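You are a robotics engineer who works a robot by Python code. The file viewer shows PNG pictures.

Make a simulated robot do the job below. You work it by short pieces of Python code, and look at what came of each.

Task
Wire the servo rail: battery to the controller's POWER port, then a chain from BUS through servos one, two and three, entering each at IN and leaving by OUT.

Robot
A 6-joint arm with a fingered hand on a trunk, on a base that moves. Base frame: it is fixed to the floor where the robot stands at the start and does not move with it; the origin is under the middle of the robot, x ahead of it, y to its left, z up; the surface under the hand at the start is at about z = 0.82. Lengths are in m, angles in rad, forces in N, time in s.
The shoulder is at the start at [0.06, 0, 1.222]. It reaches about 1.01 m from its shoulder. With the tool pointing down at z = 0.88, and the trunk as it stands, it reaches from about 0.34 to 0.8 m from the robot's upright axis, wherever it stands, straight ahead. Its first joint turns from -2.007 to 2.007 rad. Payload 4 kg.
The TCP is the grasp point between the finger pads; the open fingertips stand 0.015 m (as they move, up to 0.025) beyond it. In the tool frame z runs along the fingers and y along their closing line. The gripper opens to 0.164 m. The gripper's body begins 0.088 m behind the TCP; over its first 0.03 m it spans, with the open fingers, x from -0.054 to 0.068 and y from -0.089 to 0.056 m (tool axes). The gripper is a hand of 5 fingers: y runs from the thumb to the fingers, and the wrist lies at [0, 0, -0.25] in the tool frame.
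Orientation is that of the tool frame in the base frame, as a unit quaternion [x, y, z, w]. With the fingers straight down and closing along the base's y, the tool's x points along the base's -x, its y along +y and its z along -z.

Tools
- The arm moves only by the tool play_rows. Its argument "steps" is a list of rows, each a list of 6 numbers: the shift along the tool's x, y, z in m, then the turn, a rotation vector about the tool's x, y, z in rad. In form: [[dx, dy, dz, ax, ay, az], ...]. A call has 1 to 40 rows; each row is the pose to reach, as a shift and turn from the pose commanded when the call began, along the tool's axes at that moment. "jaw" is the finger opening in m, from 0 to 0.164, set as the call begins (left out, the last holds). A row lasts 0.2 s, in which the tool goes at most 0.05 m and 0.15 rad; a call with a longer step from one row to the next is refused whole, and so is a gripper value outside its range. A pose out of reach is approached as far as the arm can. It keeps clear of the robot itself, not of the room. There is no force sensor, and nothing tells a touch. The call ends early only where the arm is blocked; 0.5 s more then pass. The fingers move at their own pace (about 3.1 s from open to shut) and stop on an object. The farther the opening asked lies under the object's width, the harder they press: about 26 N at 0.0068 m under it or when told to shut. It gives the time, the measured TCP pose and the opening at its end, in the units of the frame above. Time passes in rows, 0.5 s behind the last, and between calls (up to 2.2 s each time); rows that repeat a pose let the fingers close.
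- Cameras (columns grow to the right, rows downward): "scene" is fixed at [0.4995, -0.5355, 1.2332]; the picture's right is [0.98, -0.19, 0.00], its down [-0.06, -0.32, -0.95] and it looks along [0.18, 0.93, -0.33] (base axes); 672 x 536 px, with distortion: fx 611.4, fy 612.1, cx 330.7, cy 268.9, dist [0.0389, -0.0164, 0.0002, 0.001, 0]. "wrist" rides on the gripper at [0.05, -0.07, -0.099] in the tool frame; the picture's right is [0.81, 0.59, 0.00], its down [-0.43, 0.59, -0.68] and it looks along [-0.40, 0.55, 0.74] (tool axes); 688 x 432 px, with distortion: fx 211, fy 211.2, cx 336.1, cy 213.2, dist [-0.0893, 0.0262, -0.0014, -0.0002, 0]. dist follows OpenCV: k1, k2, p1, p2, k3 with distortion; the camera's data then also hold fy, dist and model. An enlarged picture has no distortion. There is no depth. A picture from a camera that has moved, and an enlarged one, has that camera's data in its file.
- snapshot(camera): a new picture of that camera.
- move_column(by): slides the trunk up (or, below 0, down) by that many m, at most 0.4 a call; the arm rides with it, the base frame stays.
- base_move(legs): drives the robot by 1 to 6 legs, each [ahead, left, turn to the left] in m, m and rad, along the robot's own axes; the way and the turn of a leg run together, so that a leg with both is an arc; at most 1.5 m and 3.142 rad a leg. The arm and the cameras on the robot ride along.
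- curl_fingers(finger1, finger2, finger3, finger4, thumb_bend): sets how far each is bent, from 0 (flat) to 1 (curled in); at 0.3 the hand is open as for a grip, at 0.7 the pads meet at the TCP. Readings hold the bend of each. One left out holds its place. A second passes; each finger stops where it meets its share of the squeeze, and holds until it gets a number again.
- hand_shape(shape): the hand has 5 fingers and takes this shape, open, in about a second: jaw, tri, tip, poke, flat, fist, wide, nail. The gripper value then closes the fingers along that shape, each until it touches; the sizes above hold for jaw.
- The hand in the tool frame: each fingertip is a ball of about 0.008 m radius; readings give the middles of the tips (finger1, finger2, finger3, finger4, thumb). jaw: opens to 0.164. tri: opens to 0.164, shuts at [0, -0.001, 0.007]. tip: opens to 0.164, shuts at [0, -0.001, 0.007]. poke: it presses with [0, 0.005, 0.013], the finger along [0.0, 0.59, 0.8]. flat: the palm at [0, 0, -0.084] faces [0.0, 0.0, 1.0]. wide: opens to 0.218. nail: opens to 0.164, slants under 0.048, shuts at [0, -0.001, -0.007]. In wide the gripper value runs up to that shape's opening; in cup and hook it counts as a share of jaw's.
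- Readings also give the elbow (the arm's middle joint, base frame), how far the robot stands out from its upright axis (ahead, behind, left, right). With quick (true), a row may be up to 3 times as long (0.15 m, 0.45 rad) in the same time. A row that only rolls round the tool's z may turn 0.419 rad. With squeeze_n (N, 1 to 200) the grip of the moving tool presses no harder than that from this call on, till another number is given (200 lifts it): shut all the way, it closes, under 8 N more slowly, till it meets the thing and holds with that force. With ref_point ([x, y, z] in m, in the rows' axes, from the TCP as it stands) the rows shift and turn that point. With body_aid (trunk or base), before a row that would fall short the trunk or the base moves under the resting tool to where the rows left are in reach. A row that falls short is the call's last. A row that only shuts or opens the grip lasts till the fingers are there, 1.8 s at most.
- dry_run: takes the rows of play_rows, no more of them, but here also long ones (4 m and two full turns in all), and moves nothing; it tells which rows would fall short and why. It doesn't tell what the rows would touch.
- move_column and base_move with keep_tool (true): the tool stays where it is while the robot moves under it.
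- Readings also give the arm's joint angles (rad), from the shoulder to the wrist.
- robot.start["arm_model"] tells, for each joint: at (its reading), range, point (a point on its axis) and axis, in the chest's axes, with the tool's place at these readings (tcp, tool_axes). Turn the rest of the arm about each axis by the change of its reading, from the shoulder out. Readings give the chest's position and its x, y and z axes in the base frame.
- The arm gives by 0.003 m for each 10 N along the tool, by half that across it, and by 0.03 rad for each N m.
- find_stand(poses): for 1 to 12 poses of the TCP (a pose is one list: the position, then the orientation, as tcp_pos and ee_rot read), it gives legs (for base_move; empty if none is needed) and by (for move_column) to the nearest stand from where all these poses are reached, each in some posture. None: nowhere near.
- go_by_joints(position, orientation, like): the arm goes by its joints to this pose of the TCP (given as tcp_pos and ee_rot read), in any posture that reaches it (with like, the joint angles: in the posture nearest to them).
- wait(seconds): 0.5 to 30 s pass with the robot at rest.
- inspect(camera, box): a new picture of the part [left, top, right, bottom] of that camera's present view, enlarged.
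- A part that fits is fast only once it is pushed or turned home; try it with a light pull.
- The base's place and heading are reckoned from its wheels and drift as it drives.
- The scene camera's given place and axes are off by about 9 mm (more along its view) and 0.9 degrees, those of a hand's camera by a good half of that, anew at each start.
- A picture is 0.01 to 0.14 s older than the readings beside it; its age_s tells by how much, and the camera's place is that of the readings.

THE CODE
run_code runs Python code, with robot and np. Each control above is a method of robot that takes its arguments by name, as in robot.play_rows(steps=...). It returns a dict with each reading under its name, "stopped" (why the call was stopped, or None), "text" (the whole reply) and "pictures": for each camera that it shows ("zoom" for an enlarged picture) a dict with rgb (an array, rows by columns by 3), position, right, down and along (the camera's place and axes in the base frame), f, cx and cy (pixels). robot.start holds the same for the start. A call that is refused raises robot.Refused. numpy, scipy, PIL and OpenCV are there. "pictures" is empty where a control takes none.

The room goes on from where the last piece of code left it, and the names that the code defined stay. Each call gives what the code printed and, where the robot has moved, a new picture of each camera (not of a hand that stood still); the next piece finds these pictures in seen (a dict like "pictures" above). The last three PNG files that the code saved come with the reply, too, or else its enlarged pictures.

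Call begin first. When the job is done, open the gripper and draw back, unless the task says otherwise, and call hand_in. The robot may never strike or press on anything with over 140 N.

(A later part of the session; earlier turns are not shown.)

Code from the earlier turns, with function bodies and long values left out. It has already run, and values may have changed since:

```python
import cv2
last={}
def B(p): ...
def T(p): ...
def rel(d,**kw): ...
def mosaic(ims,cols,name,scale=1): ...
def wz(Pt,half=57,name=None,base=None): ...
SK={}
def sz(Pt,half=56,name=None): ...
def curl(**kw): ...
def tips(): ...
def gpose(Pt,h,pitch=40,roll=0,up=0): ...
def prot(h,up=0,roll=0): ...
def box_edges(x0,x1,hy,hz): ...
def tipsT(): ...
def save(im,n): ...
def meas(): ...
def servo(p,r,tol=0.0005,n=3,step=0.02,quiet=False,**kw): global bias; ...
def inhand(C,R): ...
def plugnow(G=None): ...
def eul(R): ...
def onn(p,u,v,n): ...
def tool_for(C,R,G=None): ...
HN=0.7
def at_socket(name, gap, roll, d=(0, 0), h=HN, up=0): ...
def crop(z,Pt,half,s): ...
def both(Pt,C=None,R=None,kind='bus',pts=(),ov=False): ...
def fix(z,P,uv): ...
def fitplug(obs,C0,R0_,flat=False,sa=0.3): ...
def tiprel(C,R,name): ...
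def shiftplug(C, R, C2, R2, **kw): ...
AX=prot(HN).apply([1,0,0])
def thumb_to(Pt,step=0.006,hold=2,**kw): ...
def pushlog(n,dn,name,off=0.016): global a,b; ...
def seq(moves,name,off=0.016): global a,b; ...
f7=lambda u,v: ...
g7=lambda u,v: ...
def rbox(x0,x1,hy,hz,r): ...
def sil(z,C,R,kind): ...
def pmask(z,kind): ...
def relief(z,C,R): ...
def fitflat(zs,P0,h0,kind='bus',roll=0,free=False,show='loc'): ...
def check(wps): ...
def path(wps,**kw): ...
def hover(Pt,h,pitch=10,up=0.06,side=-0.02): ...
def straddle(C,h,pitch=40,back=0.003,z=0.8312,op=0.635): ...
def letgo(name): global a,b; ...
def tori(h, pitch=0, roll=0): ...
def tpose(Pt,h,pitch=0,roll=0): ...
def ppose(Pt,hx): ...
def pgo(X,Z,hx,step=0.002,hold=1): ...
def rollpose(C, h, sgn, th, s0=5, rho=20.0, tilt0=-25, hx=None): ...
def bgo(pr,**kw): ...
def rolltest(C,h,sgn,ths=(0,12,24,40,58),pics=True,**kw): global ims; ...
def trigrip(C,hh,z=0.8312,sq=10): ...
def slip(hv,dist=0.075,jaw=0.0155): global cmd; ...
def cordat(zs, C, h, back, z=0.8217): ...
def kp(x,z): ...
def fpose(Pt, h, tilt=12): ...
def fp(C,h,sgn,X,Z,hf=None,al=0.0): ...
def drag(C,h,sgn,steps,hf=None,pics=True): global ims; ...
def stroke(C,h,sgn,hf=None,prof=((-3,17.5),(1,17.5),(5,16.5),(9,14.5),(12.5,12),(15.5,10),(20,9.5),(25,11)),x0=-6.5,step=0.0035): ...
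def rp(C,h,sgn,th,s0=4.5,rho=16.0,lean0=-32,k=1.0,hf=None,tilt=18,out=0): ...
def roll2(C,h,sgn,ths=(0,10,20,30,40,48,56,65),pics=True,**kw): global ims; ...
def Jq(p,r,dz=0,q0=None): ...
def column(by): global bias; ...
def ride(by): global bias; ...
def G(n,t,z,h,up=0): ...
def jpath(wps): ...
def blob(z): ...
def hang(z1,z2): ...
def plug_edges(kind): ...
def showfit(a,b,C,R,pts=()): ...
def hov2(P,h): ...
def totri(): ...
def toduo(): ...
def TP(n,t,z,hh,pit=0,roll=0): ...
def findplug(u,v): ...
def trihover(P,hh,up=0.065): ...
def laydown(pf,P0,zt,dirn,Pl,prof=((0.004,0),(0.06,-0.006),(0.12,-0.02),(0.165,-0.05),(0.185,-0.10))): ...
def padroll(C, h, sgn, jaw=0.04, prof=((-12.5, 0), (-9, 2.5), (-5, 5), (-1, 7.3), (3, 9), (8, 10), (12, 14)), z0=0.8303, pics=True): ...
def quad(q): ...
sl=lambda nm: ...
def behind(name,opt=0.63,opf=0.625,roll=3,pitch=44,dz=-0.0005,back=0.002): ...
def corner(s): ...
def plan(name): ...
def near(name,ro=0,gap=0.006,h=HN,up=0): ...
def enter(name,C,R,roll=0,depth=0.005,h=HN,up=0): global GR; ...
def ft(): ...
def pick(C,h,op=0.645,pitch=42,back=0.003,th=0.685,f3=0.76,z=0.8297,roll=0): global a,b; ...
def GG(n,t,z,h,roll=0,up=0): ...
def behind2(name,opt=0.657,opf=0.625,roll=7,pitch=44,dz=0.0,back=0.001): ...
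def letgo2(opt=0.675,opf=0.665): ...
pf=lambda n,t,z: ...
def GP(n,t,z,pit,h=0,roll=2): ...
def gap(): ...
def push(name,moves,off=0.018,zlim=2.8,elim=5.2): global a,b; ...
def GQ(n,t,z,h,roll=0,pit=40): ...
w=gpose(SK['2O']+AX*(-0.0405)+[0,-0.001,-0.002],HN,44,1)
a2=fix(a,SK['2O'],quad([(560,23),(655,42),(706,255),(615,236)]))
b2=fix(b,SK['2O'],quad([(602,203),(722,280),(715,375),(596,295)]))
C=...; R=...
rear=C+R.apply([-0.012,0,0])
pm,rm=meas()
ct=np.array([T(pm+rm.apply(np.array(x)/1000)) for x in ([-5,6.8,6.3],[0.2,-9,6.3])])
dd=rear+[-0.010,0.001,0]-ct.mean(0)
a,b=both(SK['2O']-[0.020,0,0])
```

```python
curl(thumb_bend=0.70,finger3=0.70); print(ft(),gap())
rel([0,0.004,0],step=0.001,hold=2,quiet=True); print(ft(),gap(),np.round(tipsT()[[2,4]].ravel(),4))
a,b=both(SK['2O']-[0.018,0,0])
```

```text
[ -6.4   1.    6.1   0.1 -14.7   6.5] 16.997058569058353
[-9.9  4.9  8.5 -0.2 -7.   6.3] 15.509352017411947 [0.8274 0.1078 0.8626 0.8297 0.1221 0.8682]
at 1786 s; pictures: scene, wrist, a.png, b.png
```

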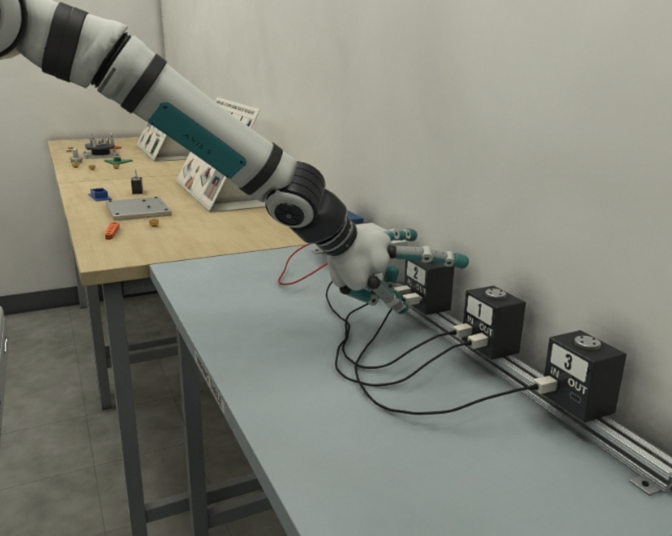

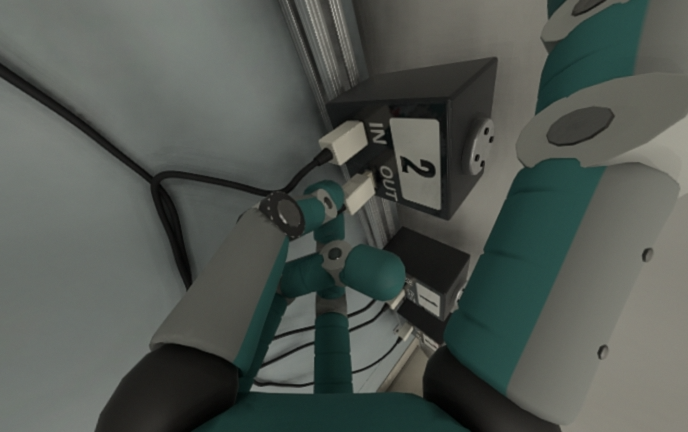

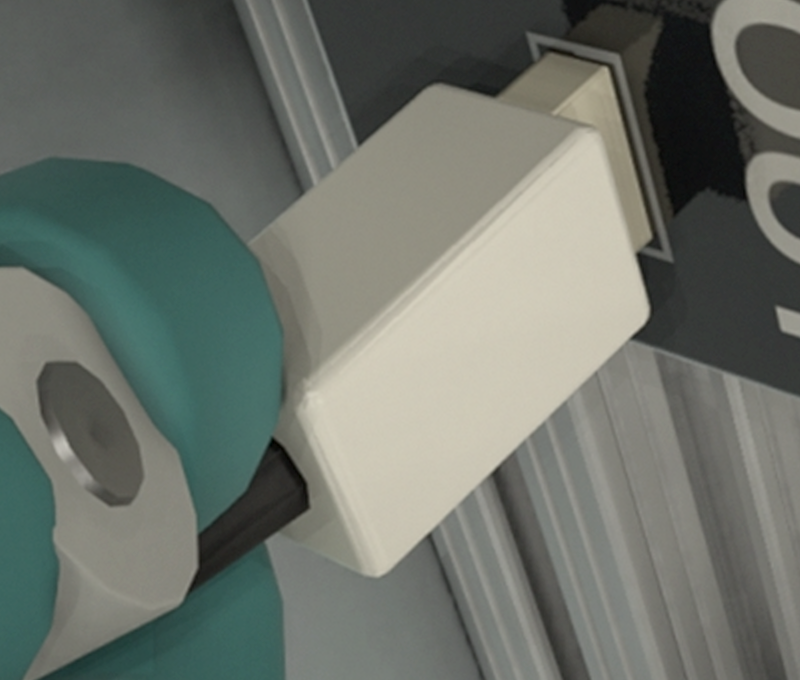

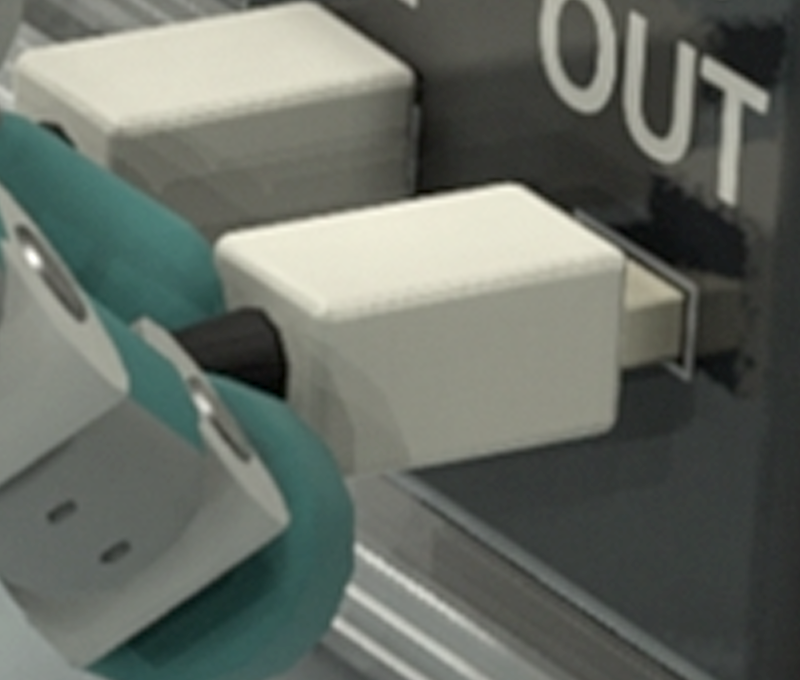

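```python
curl(thumb_bend=0.68,finger3=0.67); print(ft(),gap())
a,b=both(SK['2O']-[0.020,0,0])
```

```text
[ -9.2  11.3   6.8  -0.5 -12.6   6.7] 25.434425489874936
at 1787 s; pictures: scene, wrist, a.png, b.png
```

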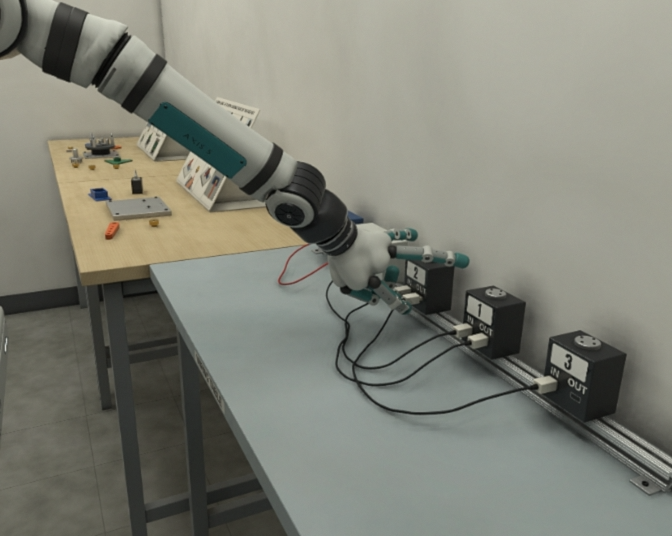

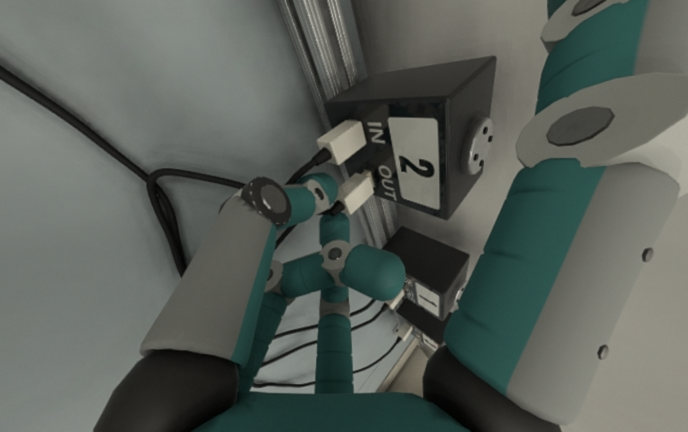

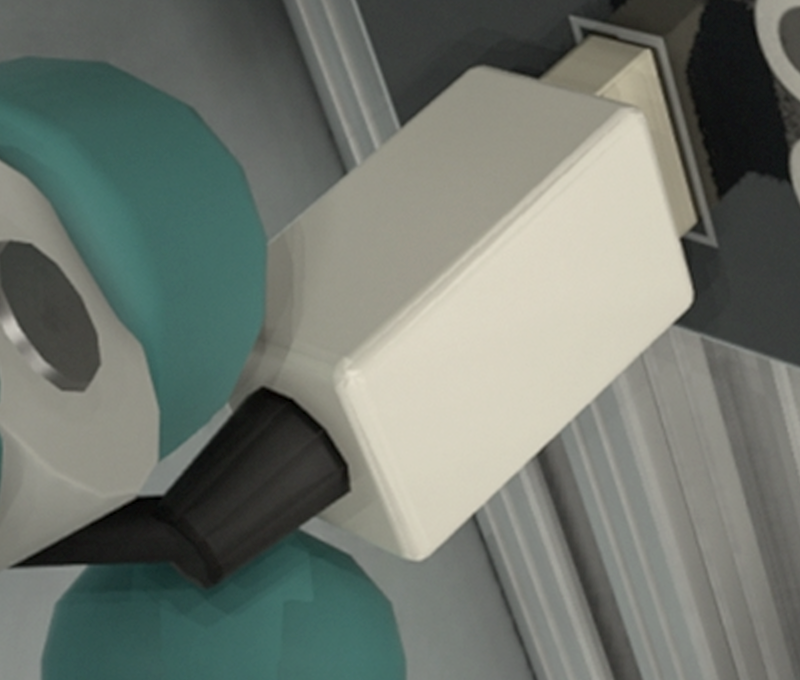

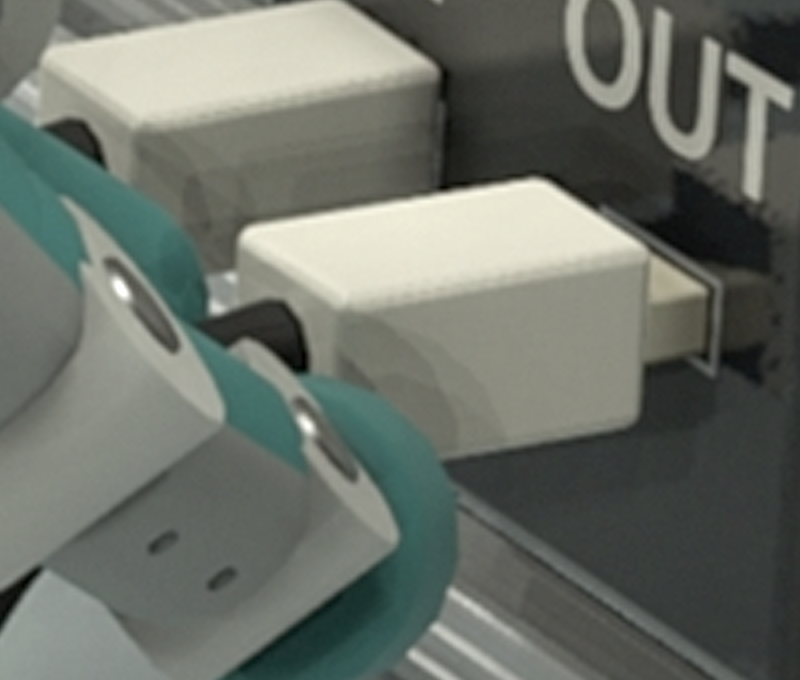

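```python
a2=fix(a,SK['2O'],quad([(570,15),(664,37),(717,247),(627,224)])); b2=fix(b,SK['2O'],quad([(602,203),(722,280),(715,375),(596,295)]))
C,R=fitplug([(a2,{'FTL':(640,108),'FTR':(696,298),'RTR':(420,565),'RTL':(345,370),'FBL':(476,63)}),(b2,{'FTL':(540,175),'FTR':(650,250),'RTR':(345,309),'RTL':(239,231),'FBR':(641,427)})],SK['2O']-[0.016,0,0],prot(0,0,0),sa=0.3)
tiprel(C,R,'2O'); rear=C+R.apply([-0.012,0,0]); print('rear',rear,'rel',C+R.apply(corner('rel')))
pm,rm=meas(); ct=np.array([T(pm+rm.apply(np.array(x)/1000)) for x in ([-5,6.8,6.3],[0.2,-9,6.3])]); print(ct)
dd=rear+[-0.009,0.0,0.0]-ct.mean(0); print(dd)
servo(pm+B(dd),rm,step=0.002,n=3)
curl(thumb_bend=0.698,finger3=0.70); print(ft(),gap(),np.round(tipsT()[[2,4]].ravel(),4))
a,b=both(SK['2O']-[0.020,0,0])
```

```text
shift mm [-0.4  0.1 -0.5]
  shift mm [ 0.1 -0.3 -0.5]
plug [0.8491 0.1142 0.8696] h,up,roll [0.8 0.1 0.4] rms mm 0.41
  tip rel socket (in, left, up) mm [5.3 0.3 0. ]
rear [0.8371 0.114  0.8696] rel [0.8278 0.1139 0.8696]
[[0.8315 0.1068 0.8688]
 [0.8314 0.1235 0.8691]]
[-0.0033 -0.0011  0.0007]
  pinch at [0.8276 0.1146 0.8681] err mm [0.5 0.9 0.5] deg [ 0.01 -0.    0.04] its 3 bias [ 0.4 -0.2  0.9]
[ -5.3   7.2   7.3   0.  -10.9   7.3] 18.860010604450892 [0.8288 0.1044 0.8687 0.8282 0.1233 0.8686]
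at 1791 s; pictures: scene, wrist, a.png, b.png
```

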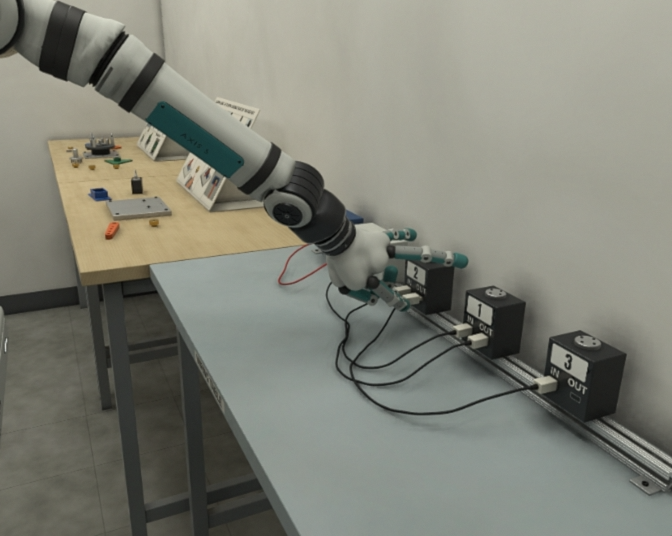

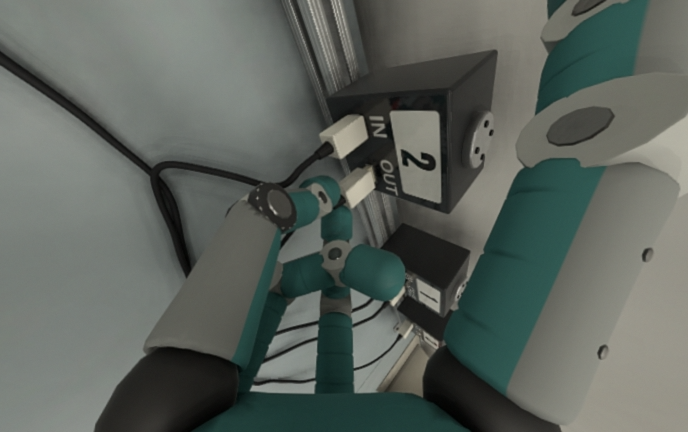

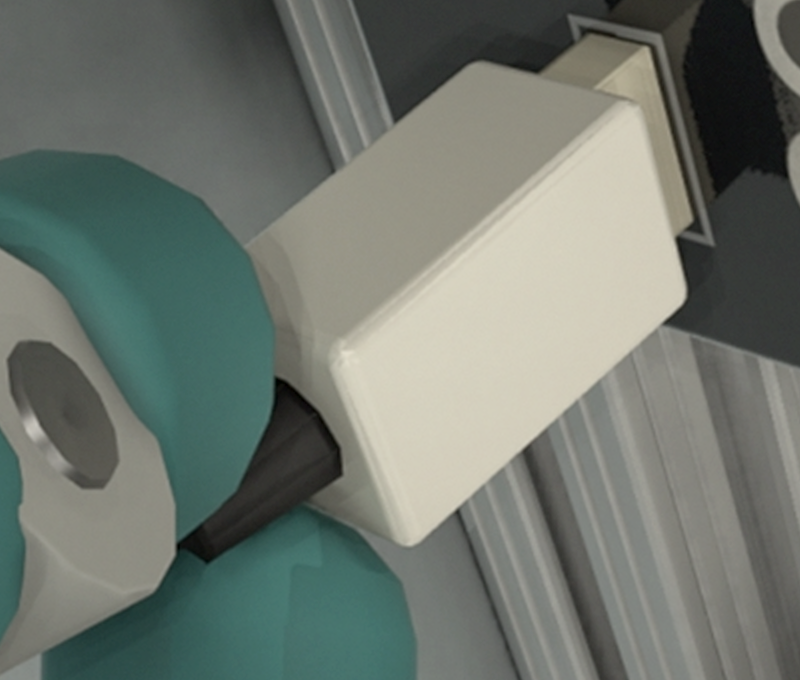

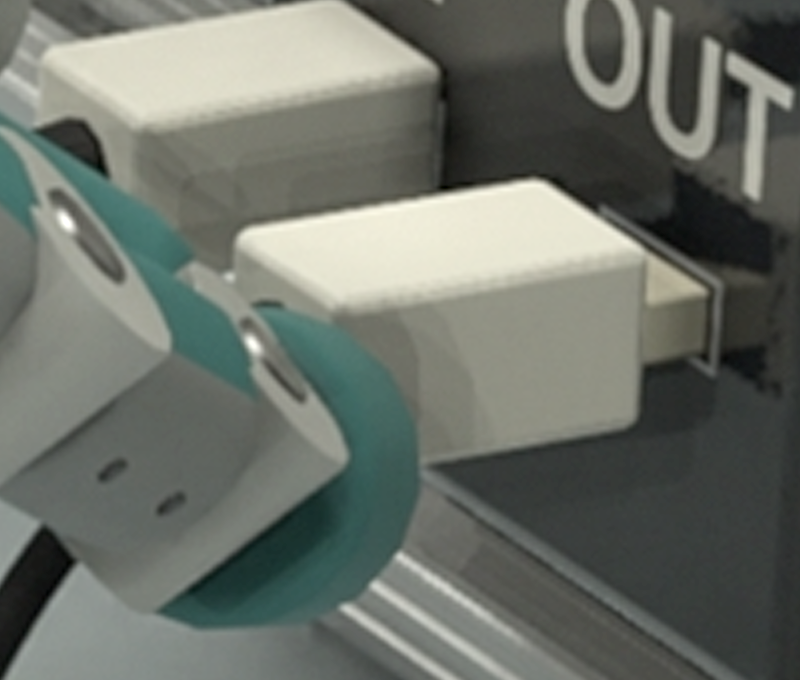

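```python
curl(thumb_bend=0.70,finger3=0.71); print(ft(),gap())
push('2O',[(3,0,0),(2,0,0),(2,0,0),(2,0,0)],0.018)
```

```text
[-5.2  5.7  6.7 -0.1 -8.4  8.1] 15.059216447079843
[-0.9 -0.2 -0.2] [-4.5  7.2  5.9 -0.3 -9.4  6.2] 17.1 [0.8301 0.1048 0.8695 0.8294 0.1218 0.8688]
[-2.6 -1.4 -1.1] [-4.   8.1  6.9  0.4 -7.4  7. ] 16.1 [0.8313 0.1032 0.869  0.8309 0.1193 0.8687]
[-4.6 -1.1 -0.4] [-4.   8.1  6.9  0.4 -7.4  7. ] 16.1 [0.8313 0.1035 0.8695 0.8308 0.1196 0.8692]
[-3.2 -0.1 -0.2] [ -6.3   7.2   6.7   0.4 -10.7   7.9] 19.2 [0.8332 0.1053 0.8678 0.8345 0.1244 0.8678]
at 1797 s; pictures: scene, wrist, a.png, b.png, m.png
```

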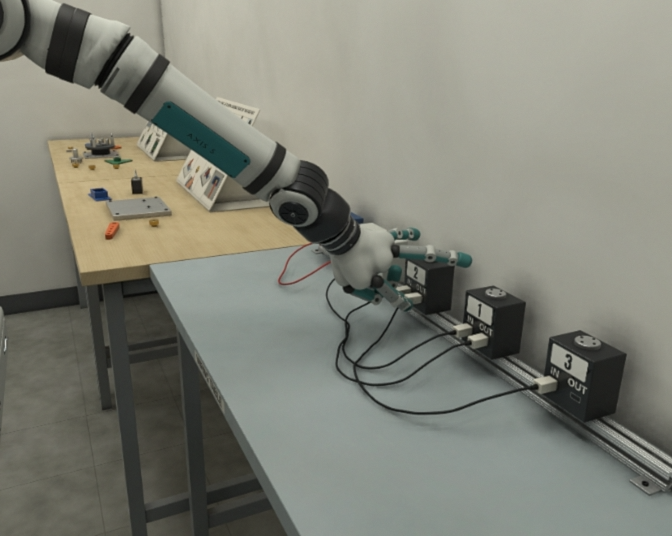

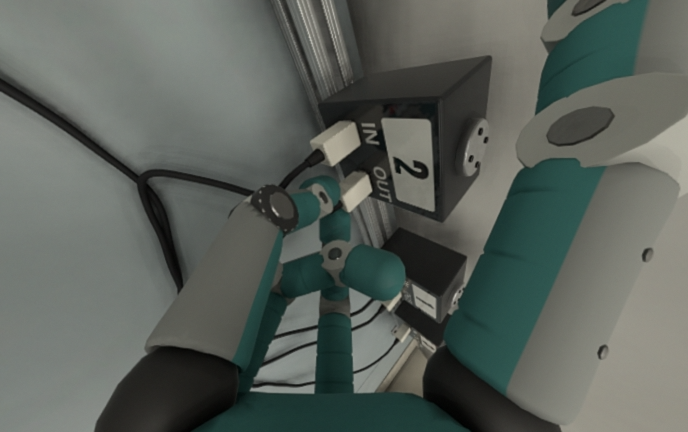

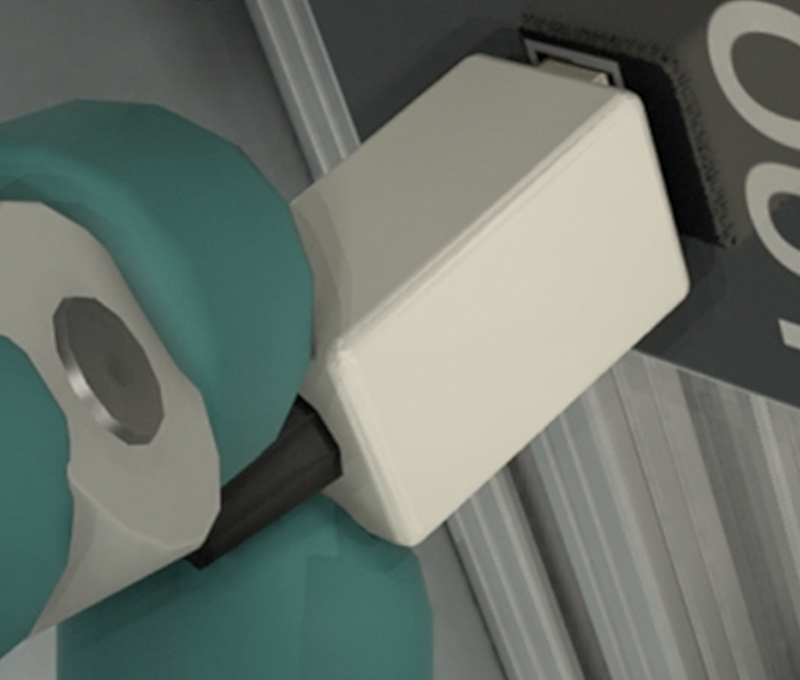

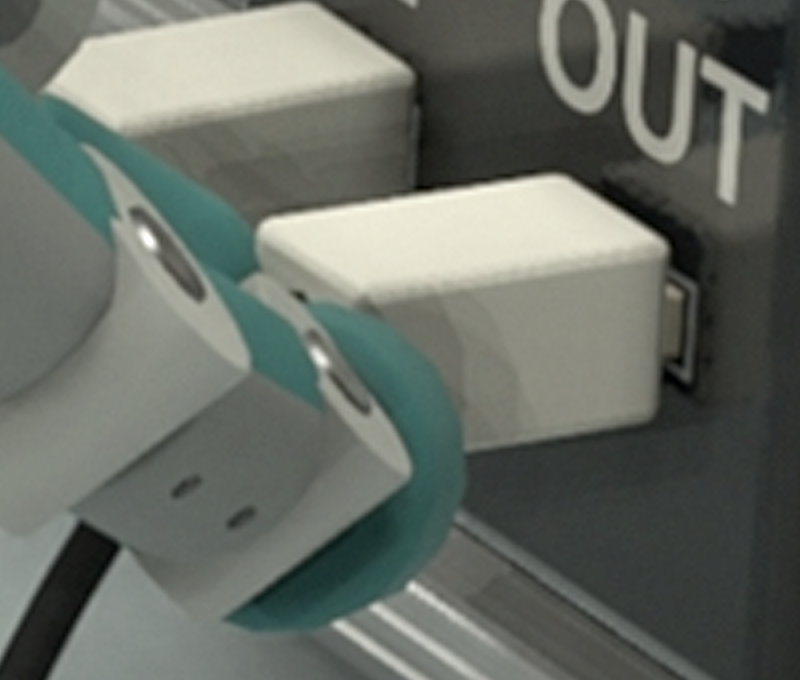

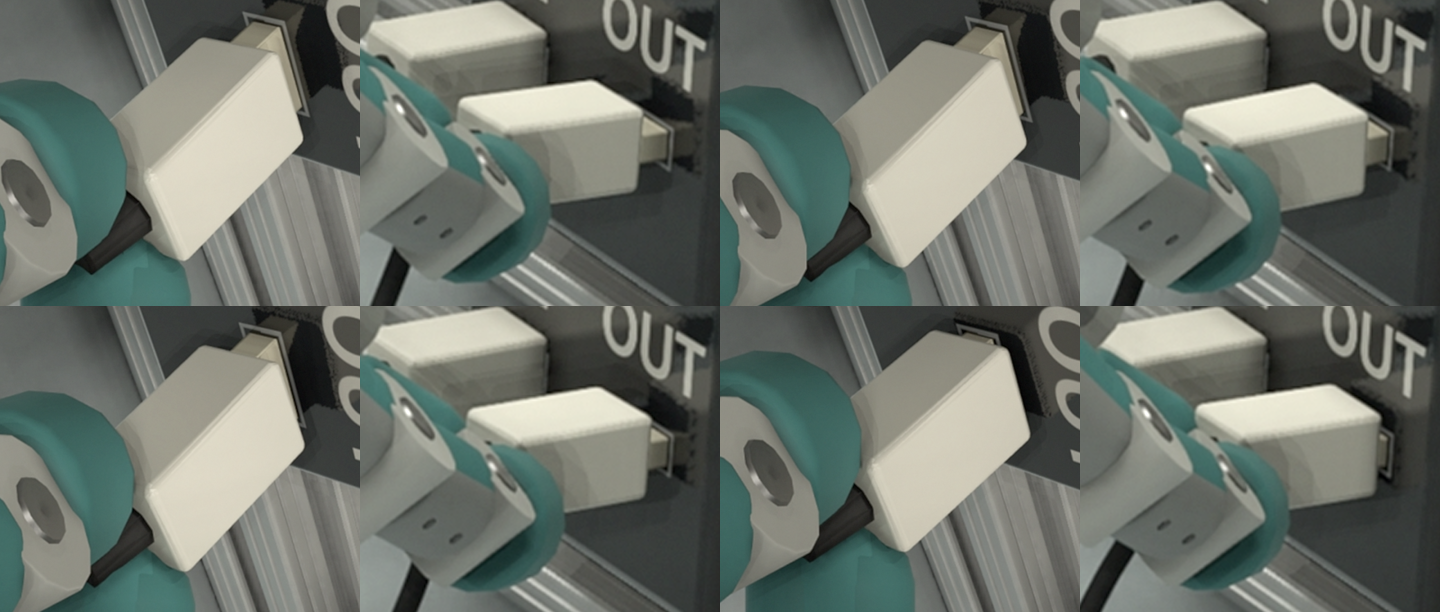

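```python
curl(thumb_bend=0.70,finger3=0.722); print(ft(),gap())
push('2O',[(1.5,0,-0.3),(1.3,0,-0.2),(1.0,0,0)],0.018)
```

```text
[-4.5  7.   6.1 -0.5 -9.1  4.5] 16.666433331699977
[-2.  -0.1 -0.4] [-4.4  5.9  6.4 -0.1 -9.4  4.2] 16.0 [0.8361 0.1071 0.8687 0.834  0.1229 0.8701]
[-3.2 -0.4 -0.7] [-4.4  5.9  6.4 -0.1 -8.9  4. ] 15.6 [0.8363 0.1068 0.8682 0.8342 0.1222 0.8699]
[-3.6 -1.9 -0.5] [-4.4  5.9  6.4 -0.1 -8.9  4. ] 15.6 [0.8372 0.1036 0.8684 0.835  0.119  0.8701]
at 1801 s; pictures: scene, wrist, a.png, b.png, m.png
```

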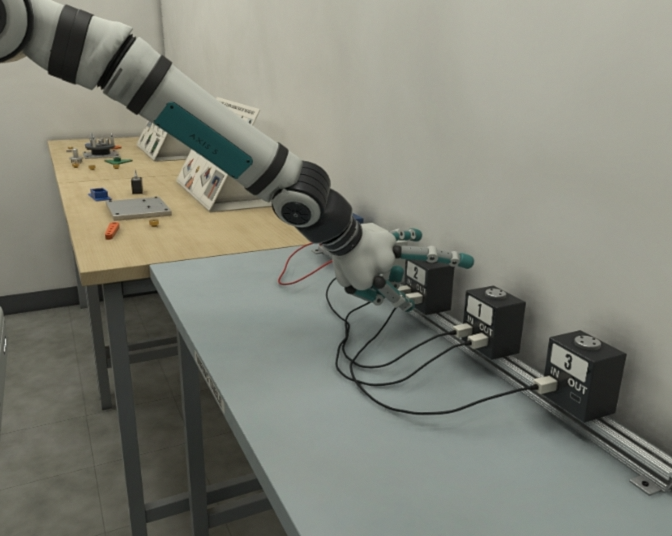

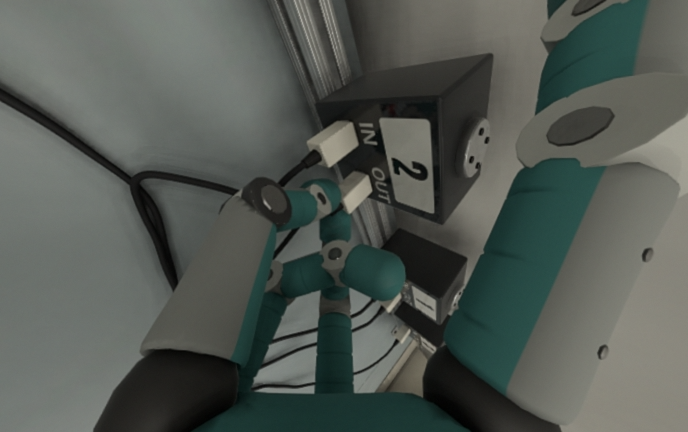

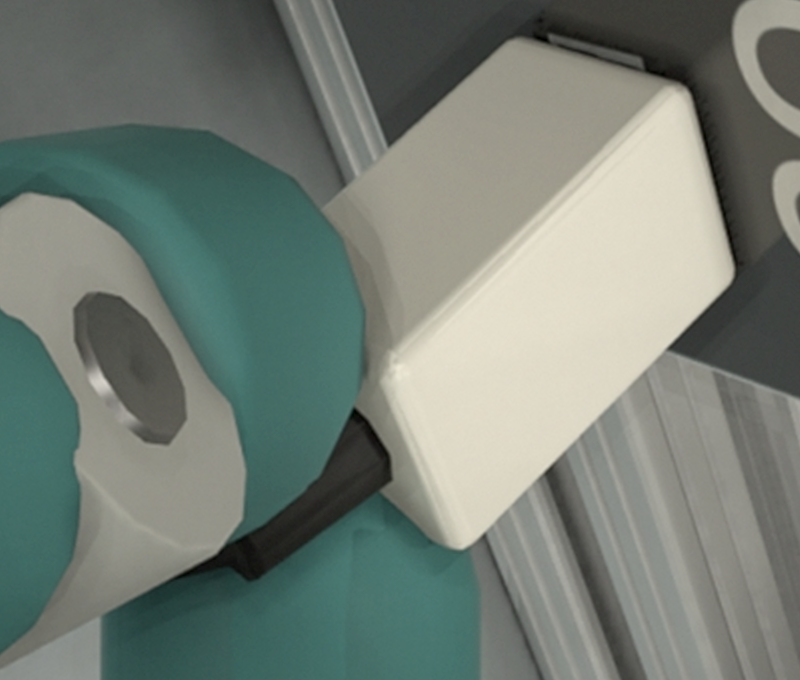

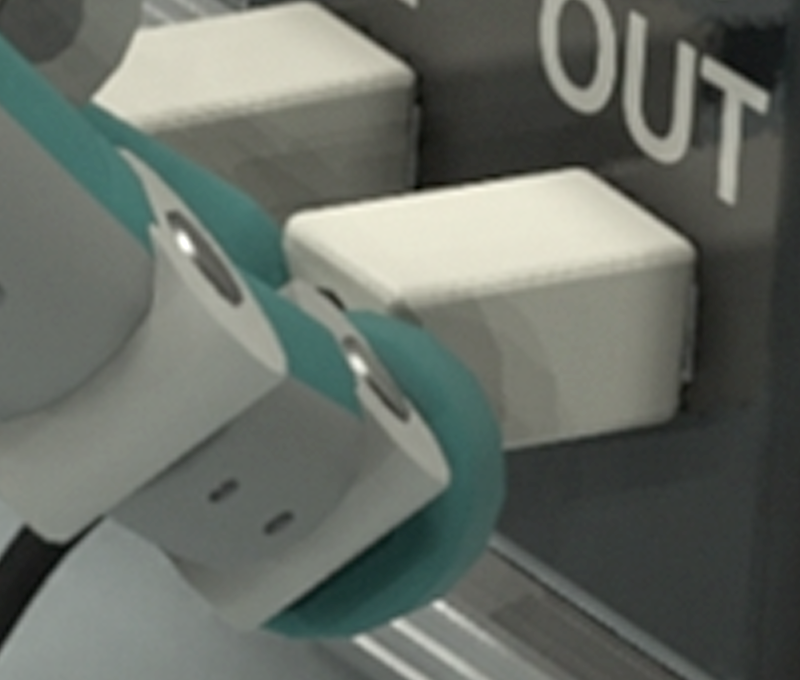

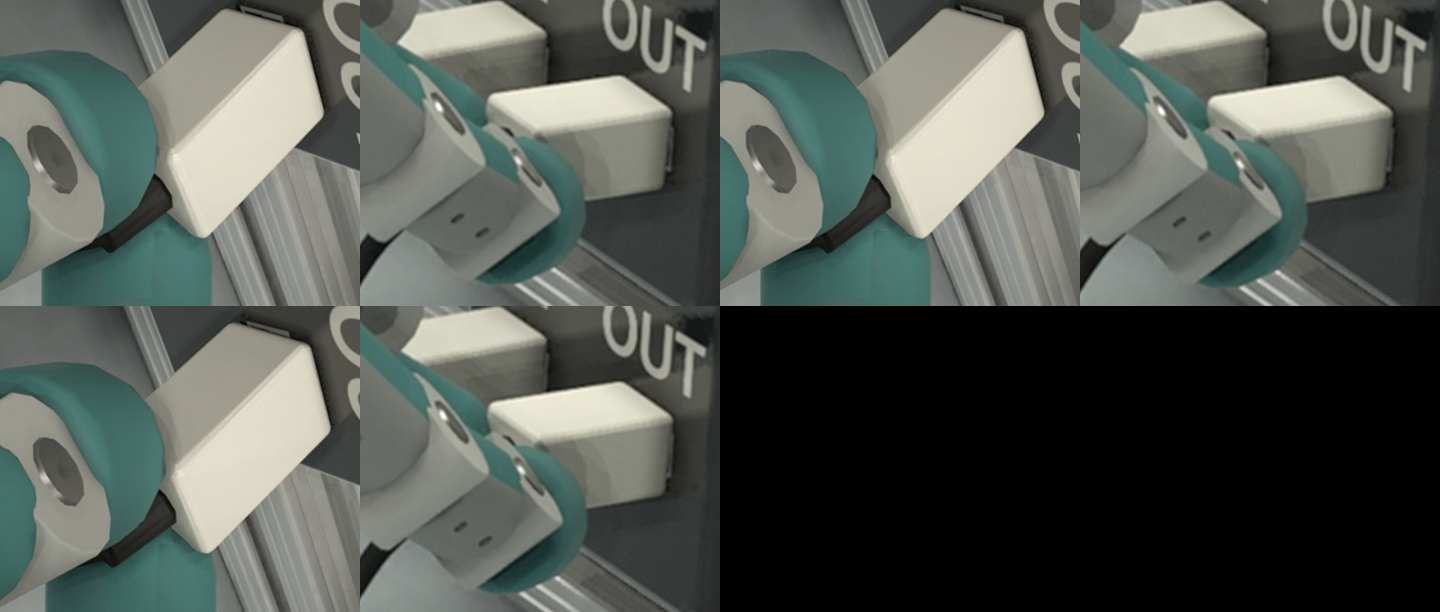

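```python
rel(-AX*0.003,step=0.0015,hold=0,quiet=True)
curl(thumb_bend=0.677,finger3=0.662); print(ft()); assert ft()[4]>-19
rel(-AX*0.005,step=0.002,hold=0,quiet=True)
rel([-0.002,-0.001,0.012],step=0.004,hold=0,quiet=True); print(ft()); assert ft()[4]>-19
rel([-0.003,0,0.03],step=0.008,hold=1,quiet=True); print(ft())
a,b=both(SK['2O']+[-0.014,0.012,0])
```

```text
[-10.4  13.    7.3  -0.1 -14.3   6.2]
[-10.4  13.    7.3  -0.1 -14.7   6.8]
[-10.4  13.    7.3  -0.1 -14.7   6.8]
at 1806 s; pictures: scene, wrist, a.png, b.png
```

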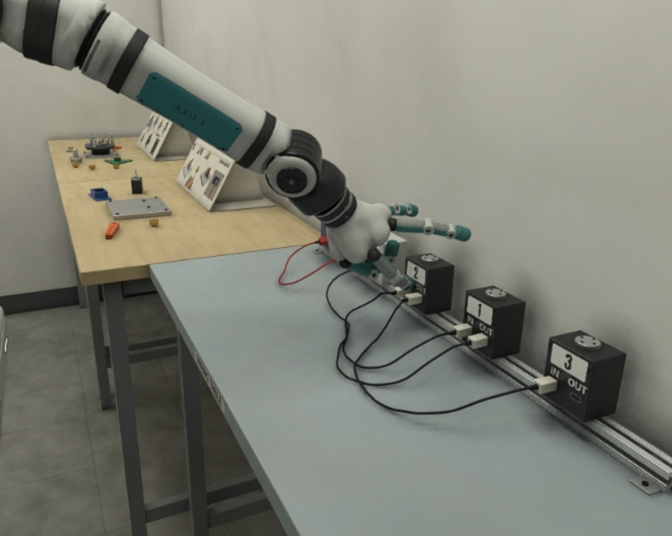

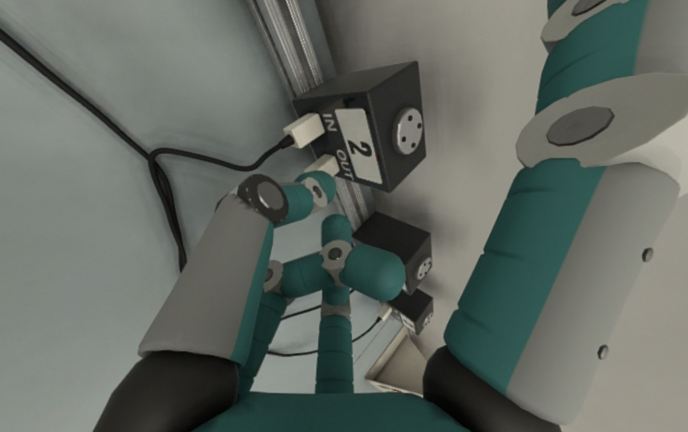

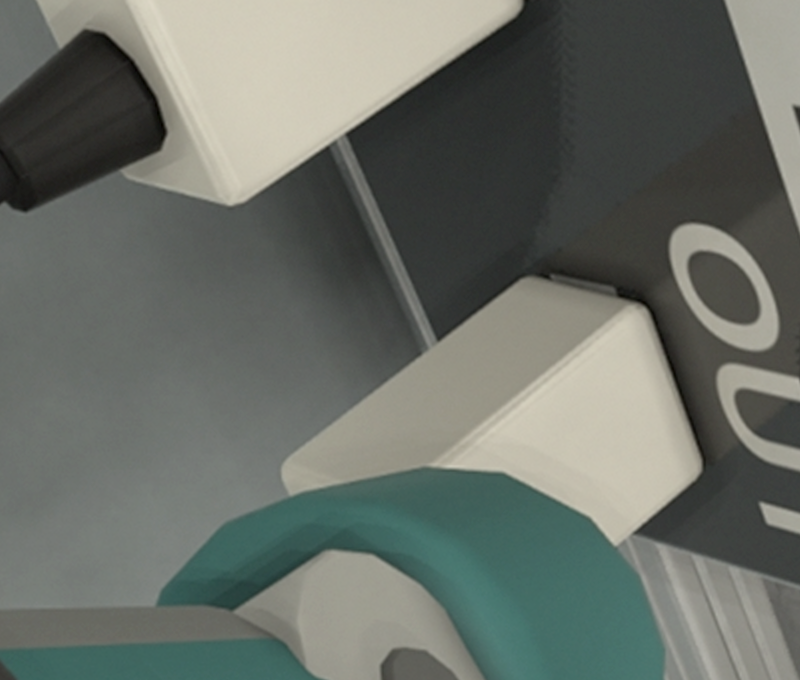

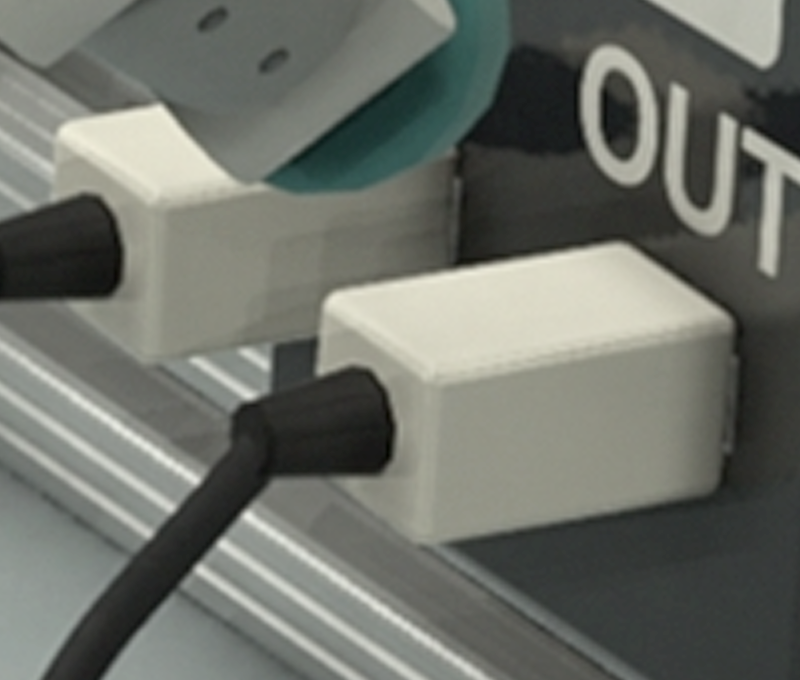

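```python
rel([-0.07,0,0.05],step=0.015,hold=0,quiet=True); rel([-0.05,0,0.06],step=0.03,hold=1,quiet=True)
ims=[]
for nm in ['BAT','PWR','BUS','1I','1O','2I','2O','3I']:
    Pt=SK[nm]-[0.012,0,0]; z=sz(Pt); d=np.linalg.norm(B(Pt)-z['position']); s=d*3.0
    im=crop(z,Pt,(200*1.6/s,170*1.6/s),s/1.0)['rgb'].copy(); im=cv2.resize(im,(400,340)); cv2.putText(im,nm,(8,28),0,1,(255,255,0),2); ims.append(im)
mosaic(ims,4,'m',0.95)
```

```text
at 1809 s; pictures: scene, wrist, m.png
```

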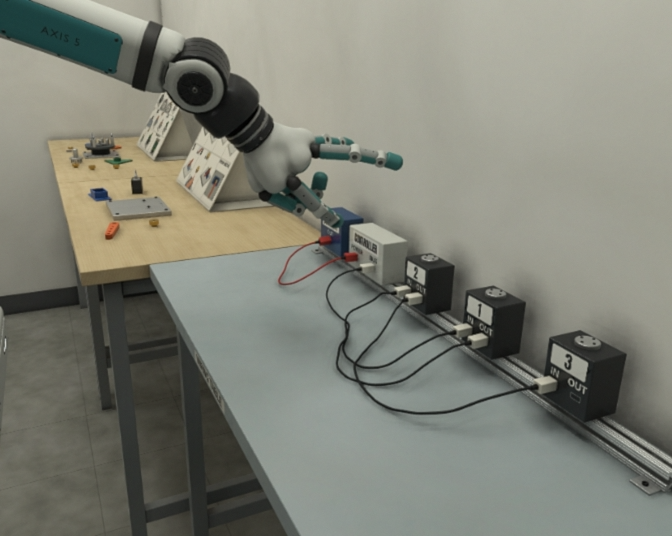

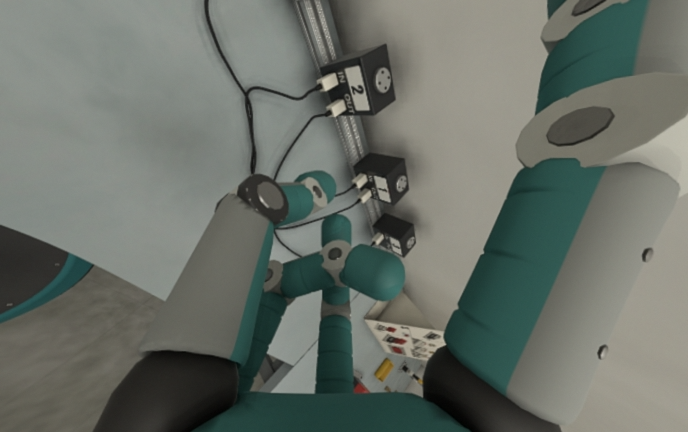

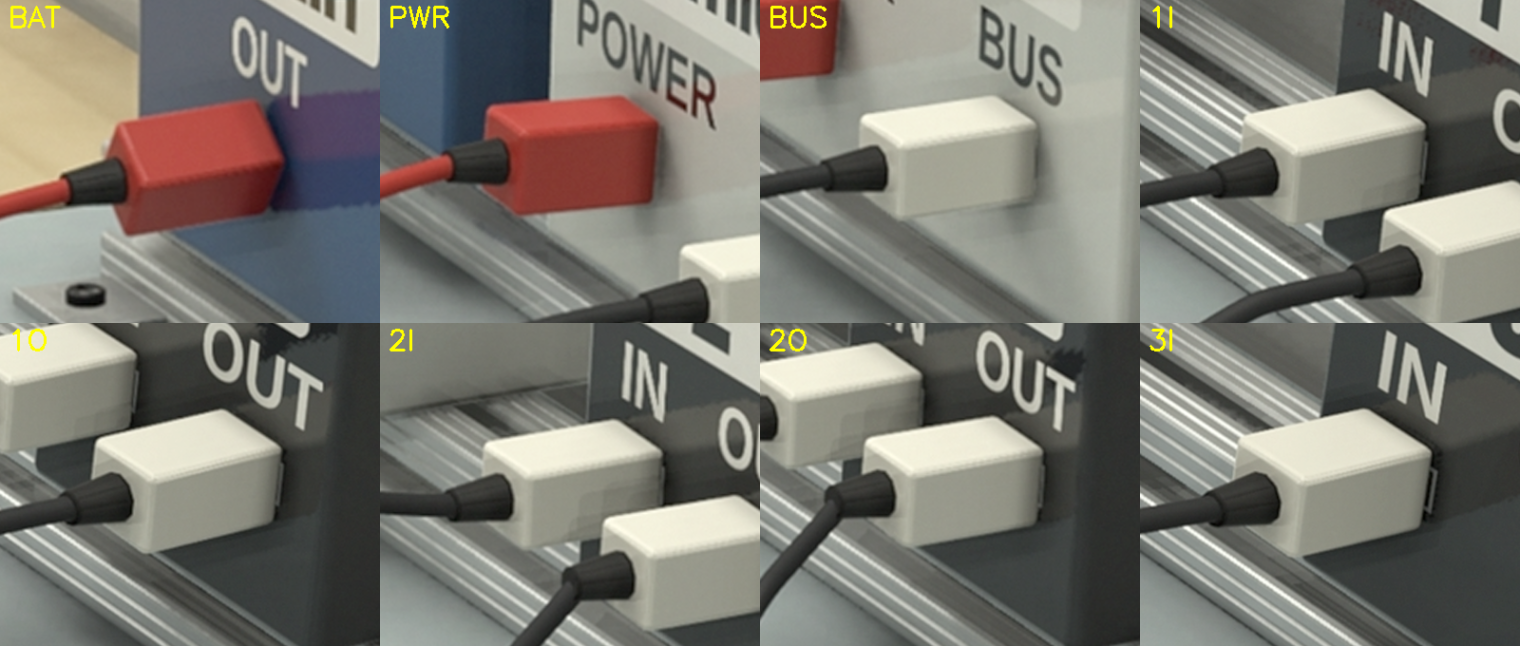

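```python
w0=GG(0.74,-0.15,0.97,0); Pc=SK['3I']+prot(HN).apply([-0.036,0.001,-0.001])
w1=gpose(Pc+[-0.004,0,0.03],HN,44,0); w2=gpose(Pc,HN,44,0); check([w0,w1,w2])
path([w0],step=0.03,hold=0,quiet=True); curl(thumb_bend=0.665,finger3=0.655)
servo(*w1,step=0.015,n=2); servo(*w2,step=0.004,n=3); print(ft())
a,b=both(SK['3I']-[0.018,0,0])
```

```text
pinch at [ 0.829  -0.1717  0.8993] err mm [ 0.4 -0.2 -0.2] deg [0.04 0.1  0.15] its 1 bias [ 0.4 -0.2  0.9]
  pinch at [ 0.8335 -0.1709  0.8701] err mm [0.9 0.6 0.6] deg [ 0.06 -0.03  0.32] its 3 bias [-0.1 -1.7  1.8]
[-11.5  13.    7.2  -0.1 -15.5   6.9]
at 1818 s; pictures: scene, wrist, a.png, b.png
```

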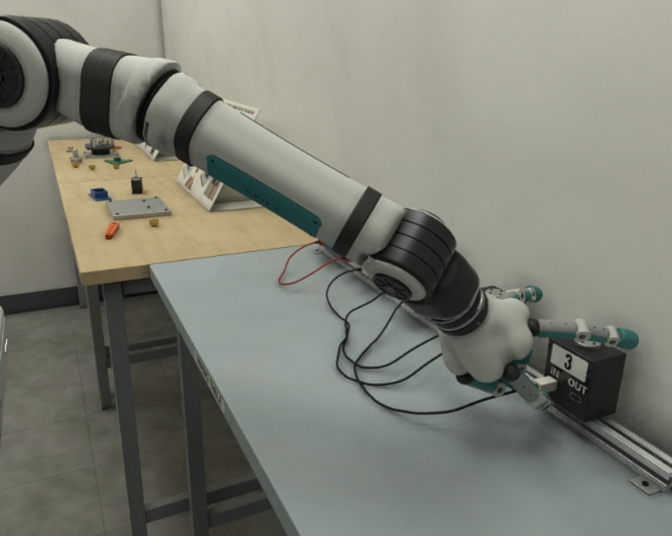

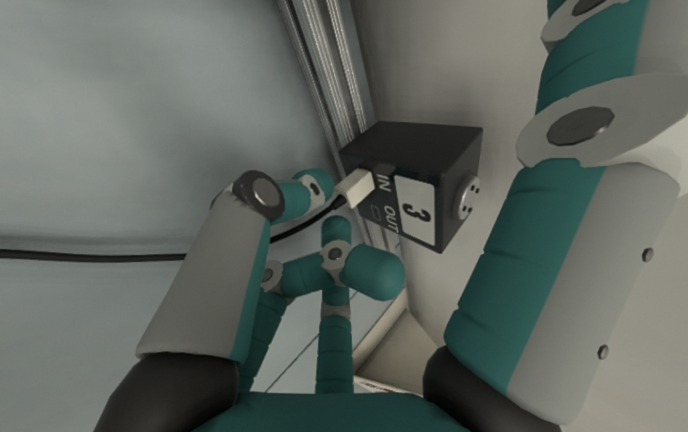

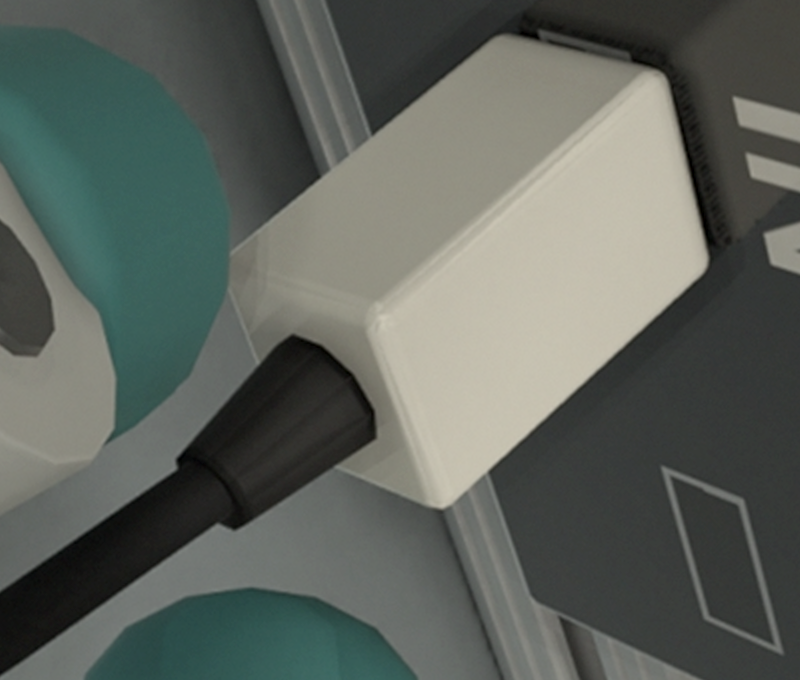

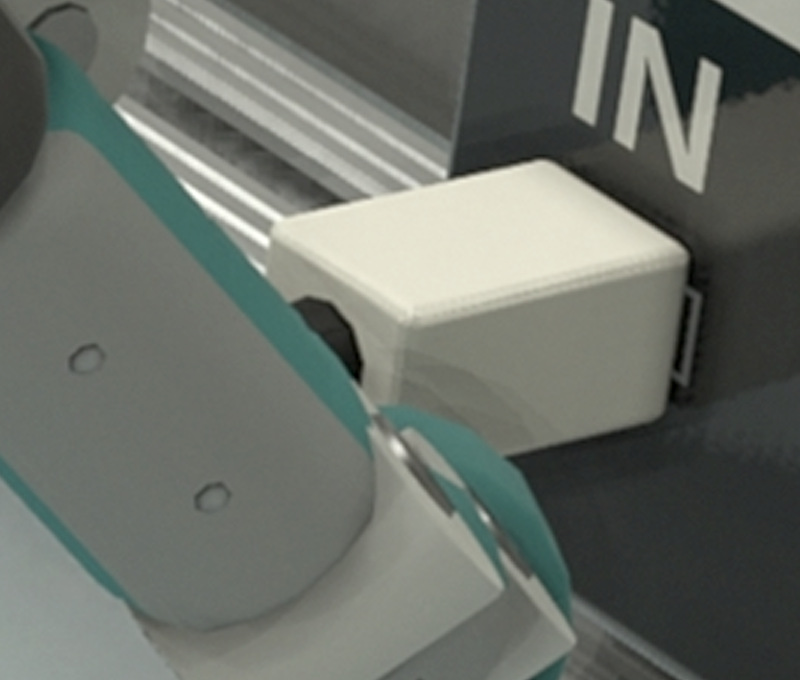

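```python
b2=fix(b,SK['3I'],quad([(542,194),(701,296),(687,386),(529,283)]))
C,R=fitplug([(a,{'FTL':(660,69),'FTR':(712,262),'RTR':(444,513),'RTL':(376,310),'FBL':(505,30),'RBL':(226,270)}),(b2,{'FTL':(545,157),'FTR':(693,252),'RTR':(408,319),'RTL':(271,226),'FBR':(665,413)})],SK['3I']-[0.013,0,0],prot(0,0,0),sa=0.3)
tiprel(C,R,'3I'); rear=C+R.apply([-0.012,0,0]); print('rear',rear)
pm,rm=meas(); ct=np.array([T(pm+rm.apply(np.array(x)/1000)) for x in ([-5,6.8,6.3],[0.2,-9,6.3])]); print(ct)
dd=rear+[-0.009,0,-0.0005]-ct.mean(0); print(dd)
servo(pm+B(dd),rm,step=0.002,n=3)
curl(thumb_bend=0.698,finger3=0.70); print(ft(),gap())
curl(thumb_bend=0.70,finger3=0.71); print(ft(),gap(),np.round(tipsT()[[2,4]].ravel(),4))
push('3I',[(3,-0.3,0),(2,-0.3,-0.3),(1.5,0,-0.3)],0.018)
```

```text
shift mm [-0.1  0.2  0.1]
plug [ 0.8571 -0.1712  0.8706] h,up,roll [-0.5 -0.4 -1.3] rms mm 0.39
  tip rel socket (in, left, up) mm [10.4  0.5 -0. ]
rear [ 0.8451 -0.1711  0.8707]
[[ 0.8347 -0.1789  0.8721]
 [ 0.8344 -0.1623  0.8722]]
[ 0.0015 -0.0005 -0.0019]
  pinch at [ 0.8343 -0.1716  0.8684] err mm [-0.7 -0.3  0.2] deg [-0.03  0.01 -0.03] its 3 bias [1.  0.2 0.9]
[ -4.2   6.9   7.6  -0.2 -11.1   6.7] 18.461040057374884
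[-4.7  7.7  7.2  0.7 -8.1  6.9] 16.7 [ 0.8353 -0.1809  0.8695  0.835  -0.1642  0.8699]
[-2.5 -0.3  0.8] [-4.5  6.9  6.5  0.7 -8.1  6.9] 15.9 [ 0.8368 -0.18    0.8709  0.8371 -0.1641  0.8709]
[-3.5 -0.7  0.9] [-6.1  7.5  6.6  0.8 -8.4  8. ] 17.4 [ 0.837  -0.1826  0.8701  0.8389 -0.1653  0.8703]
[-4.3 -1.1 -0.5] [-4.3  6.9  6.   0.  -8.9  7.3] 16.4 [ 0.8376 -0.1812  0.8698  0.8377 -0.1648  0.8684]
at 1826 s; pictures: scene, wrist, a.png, b.png, m.png
```

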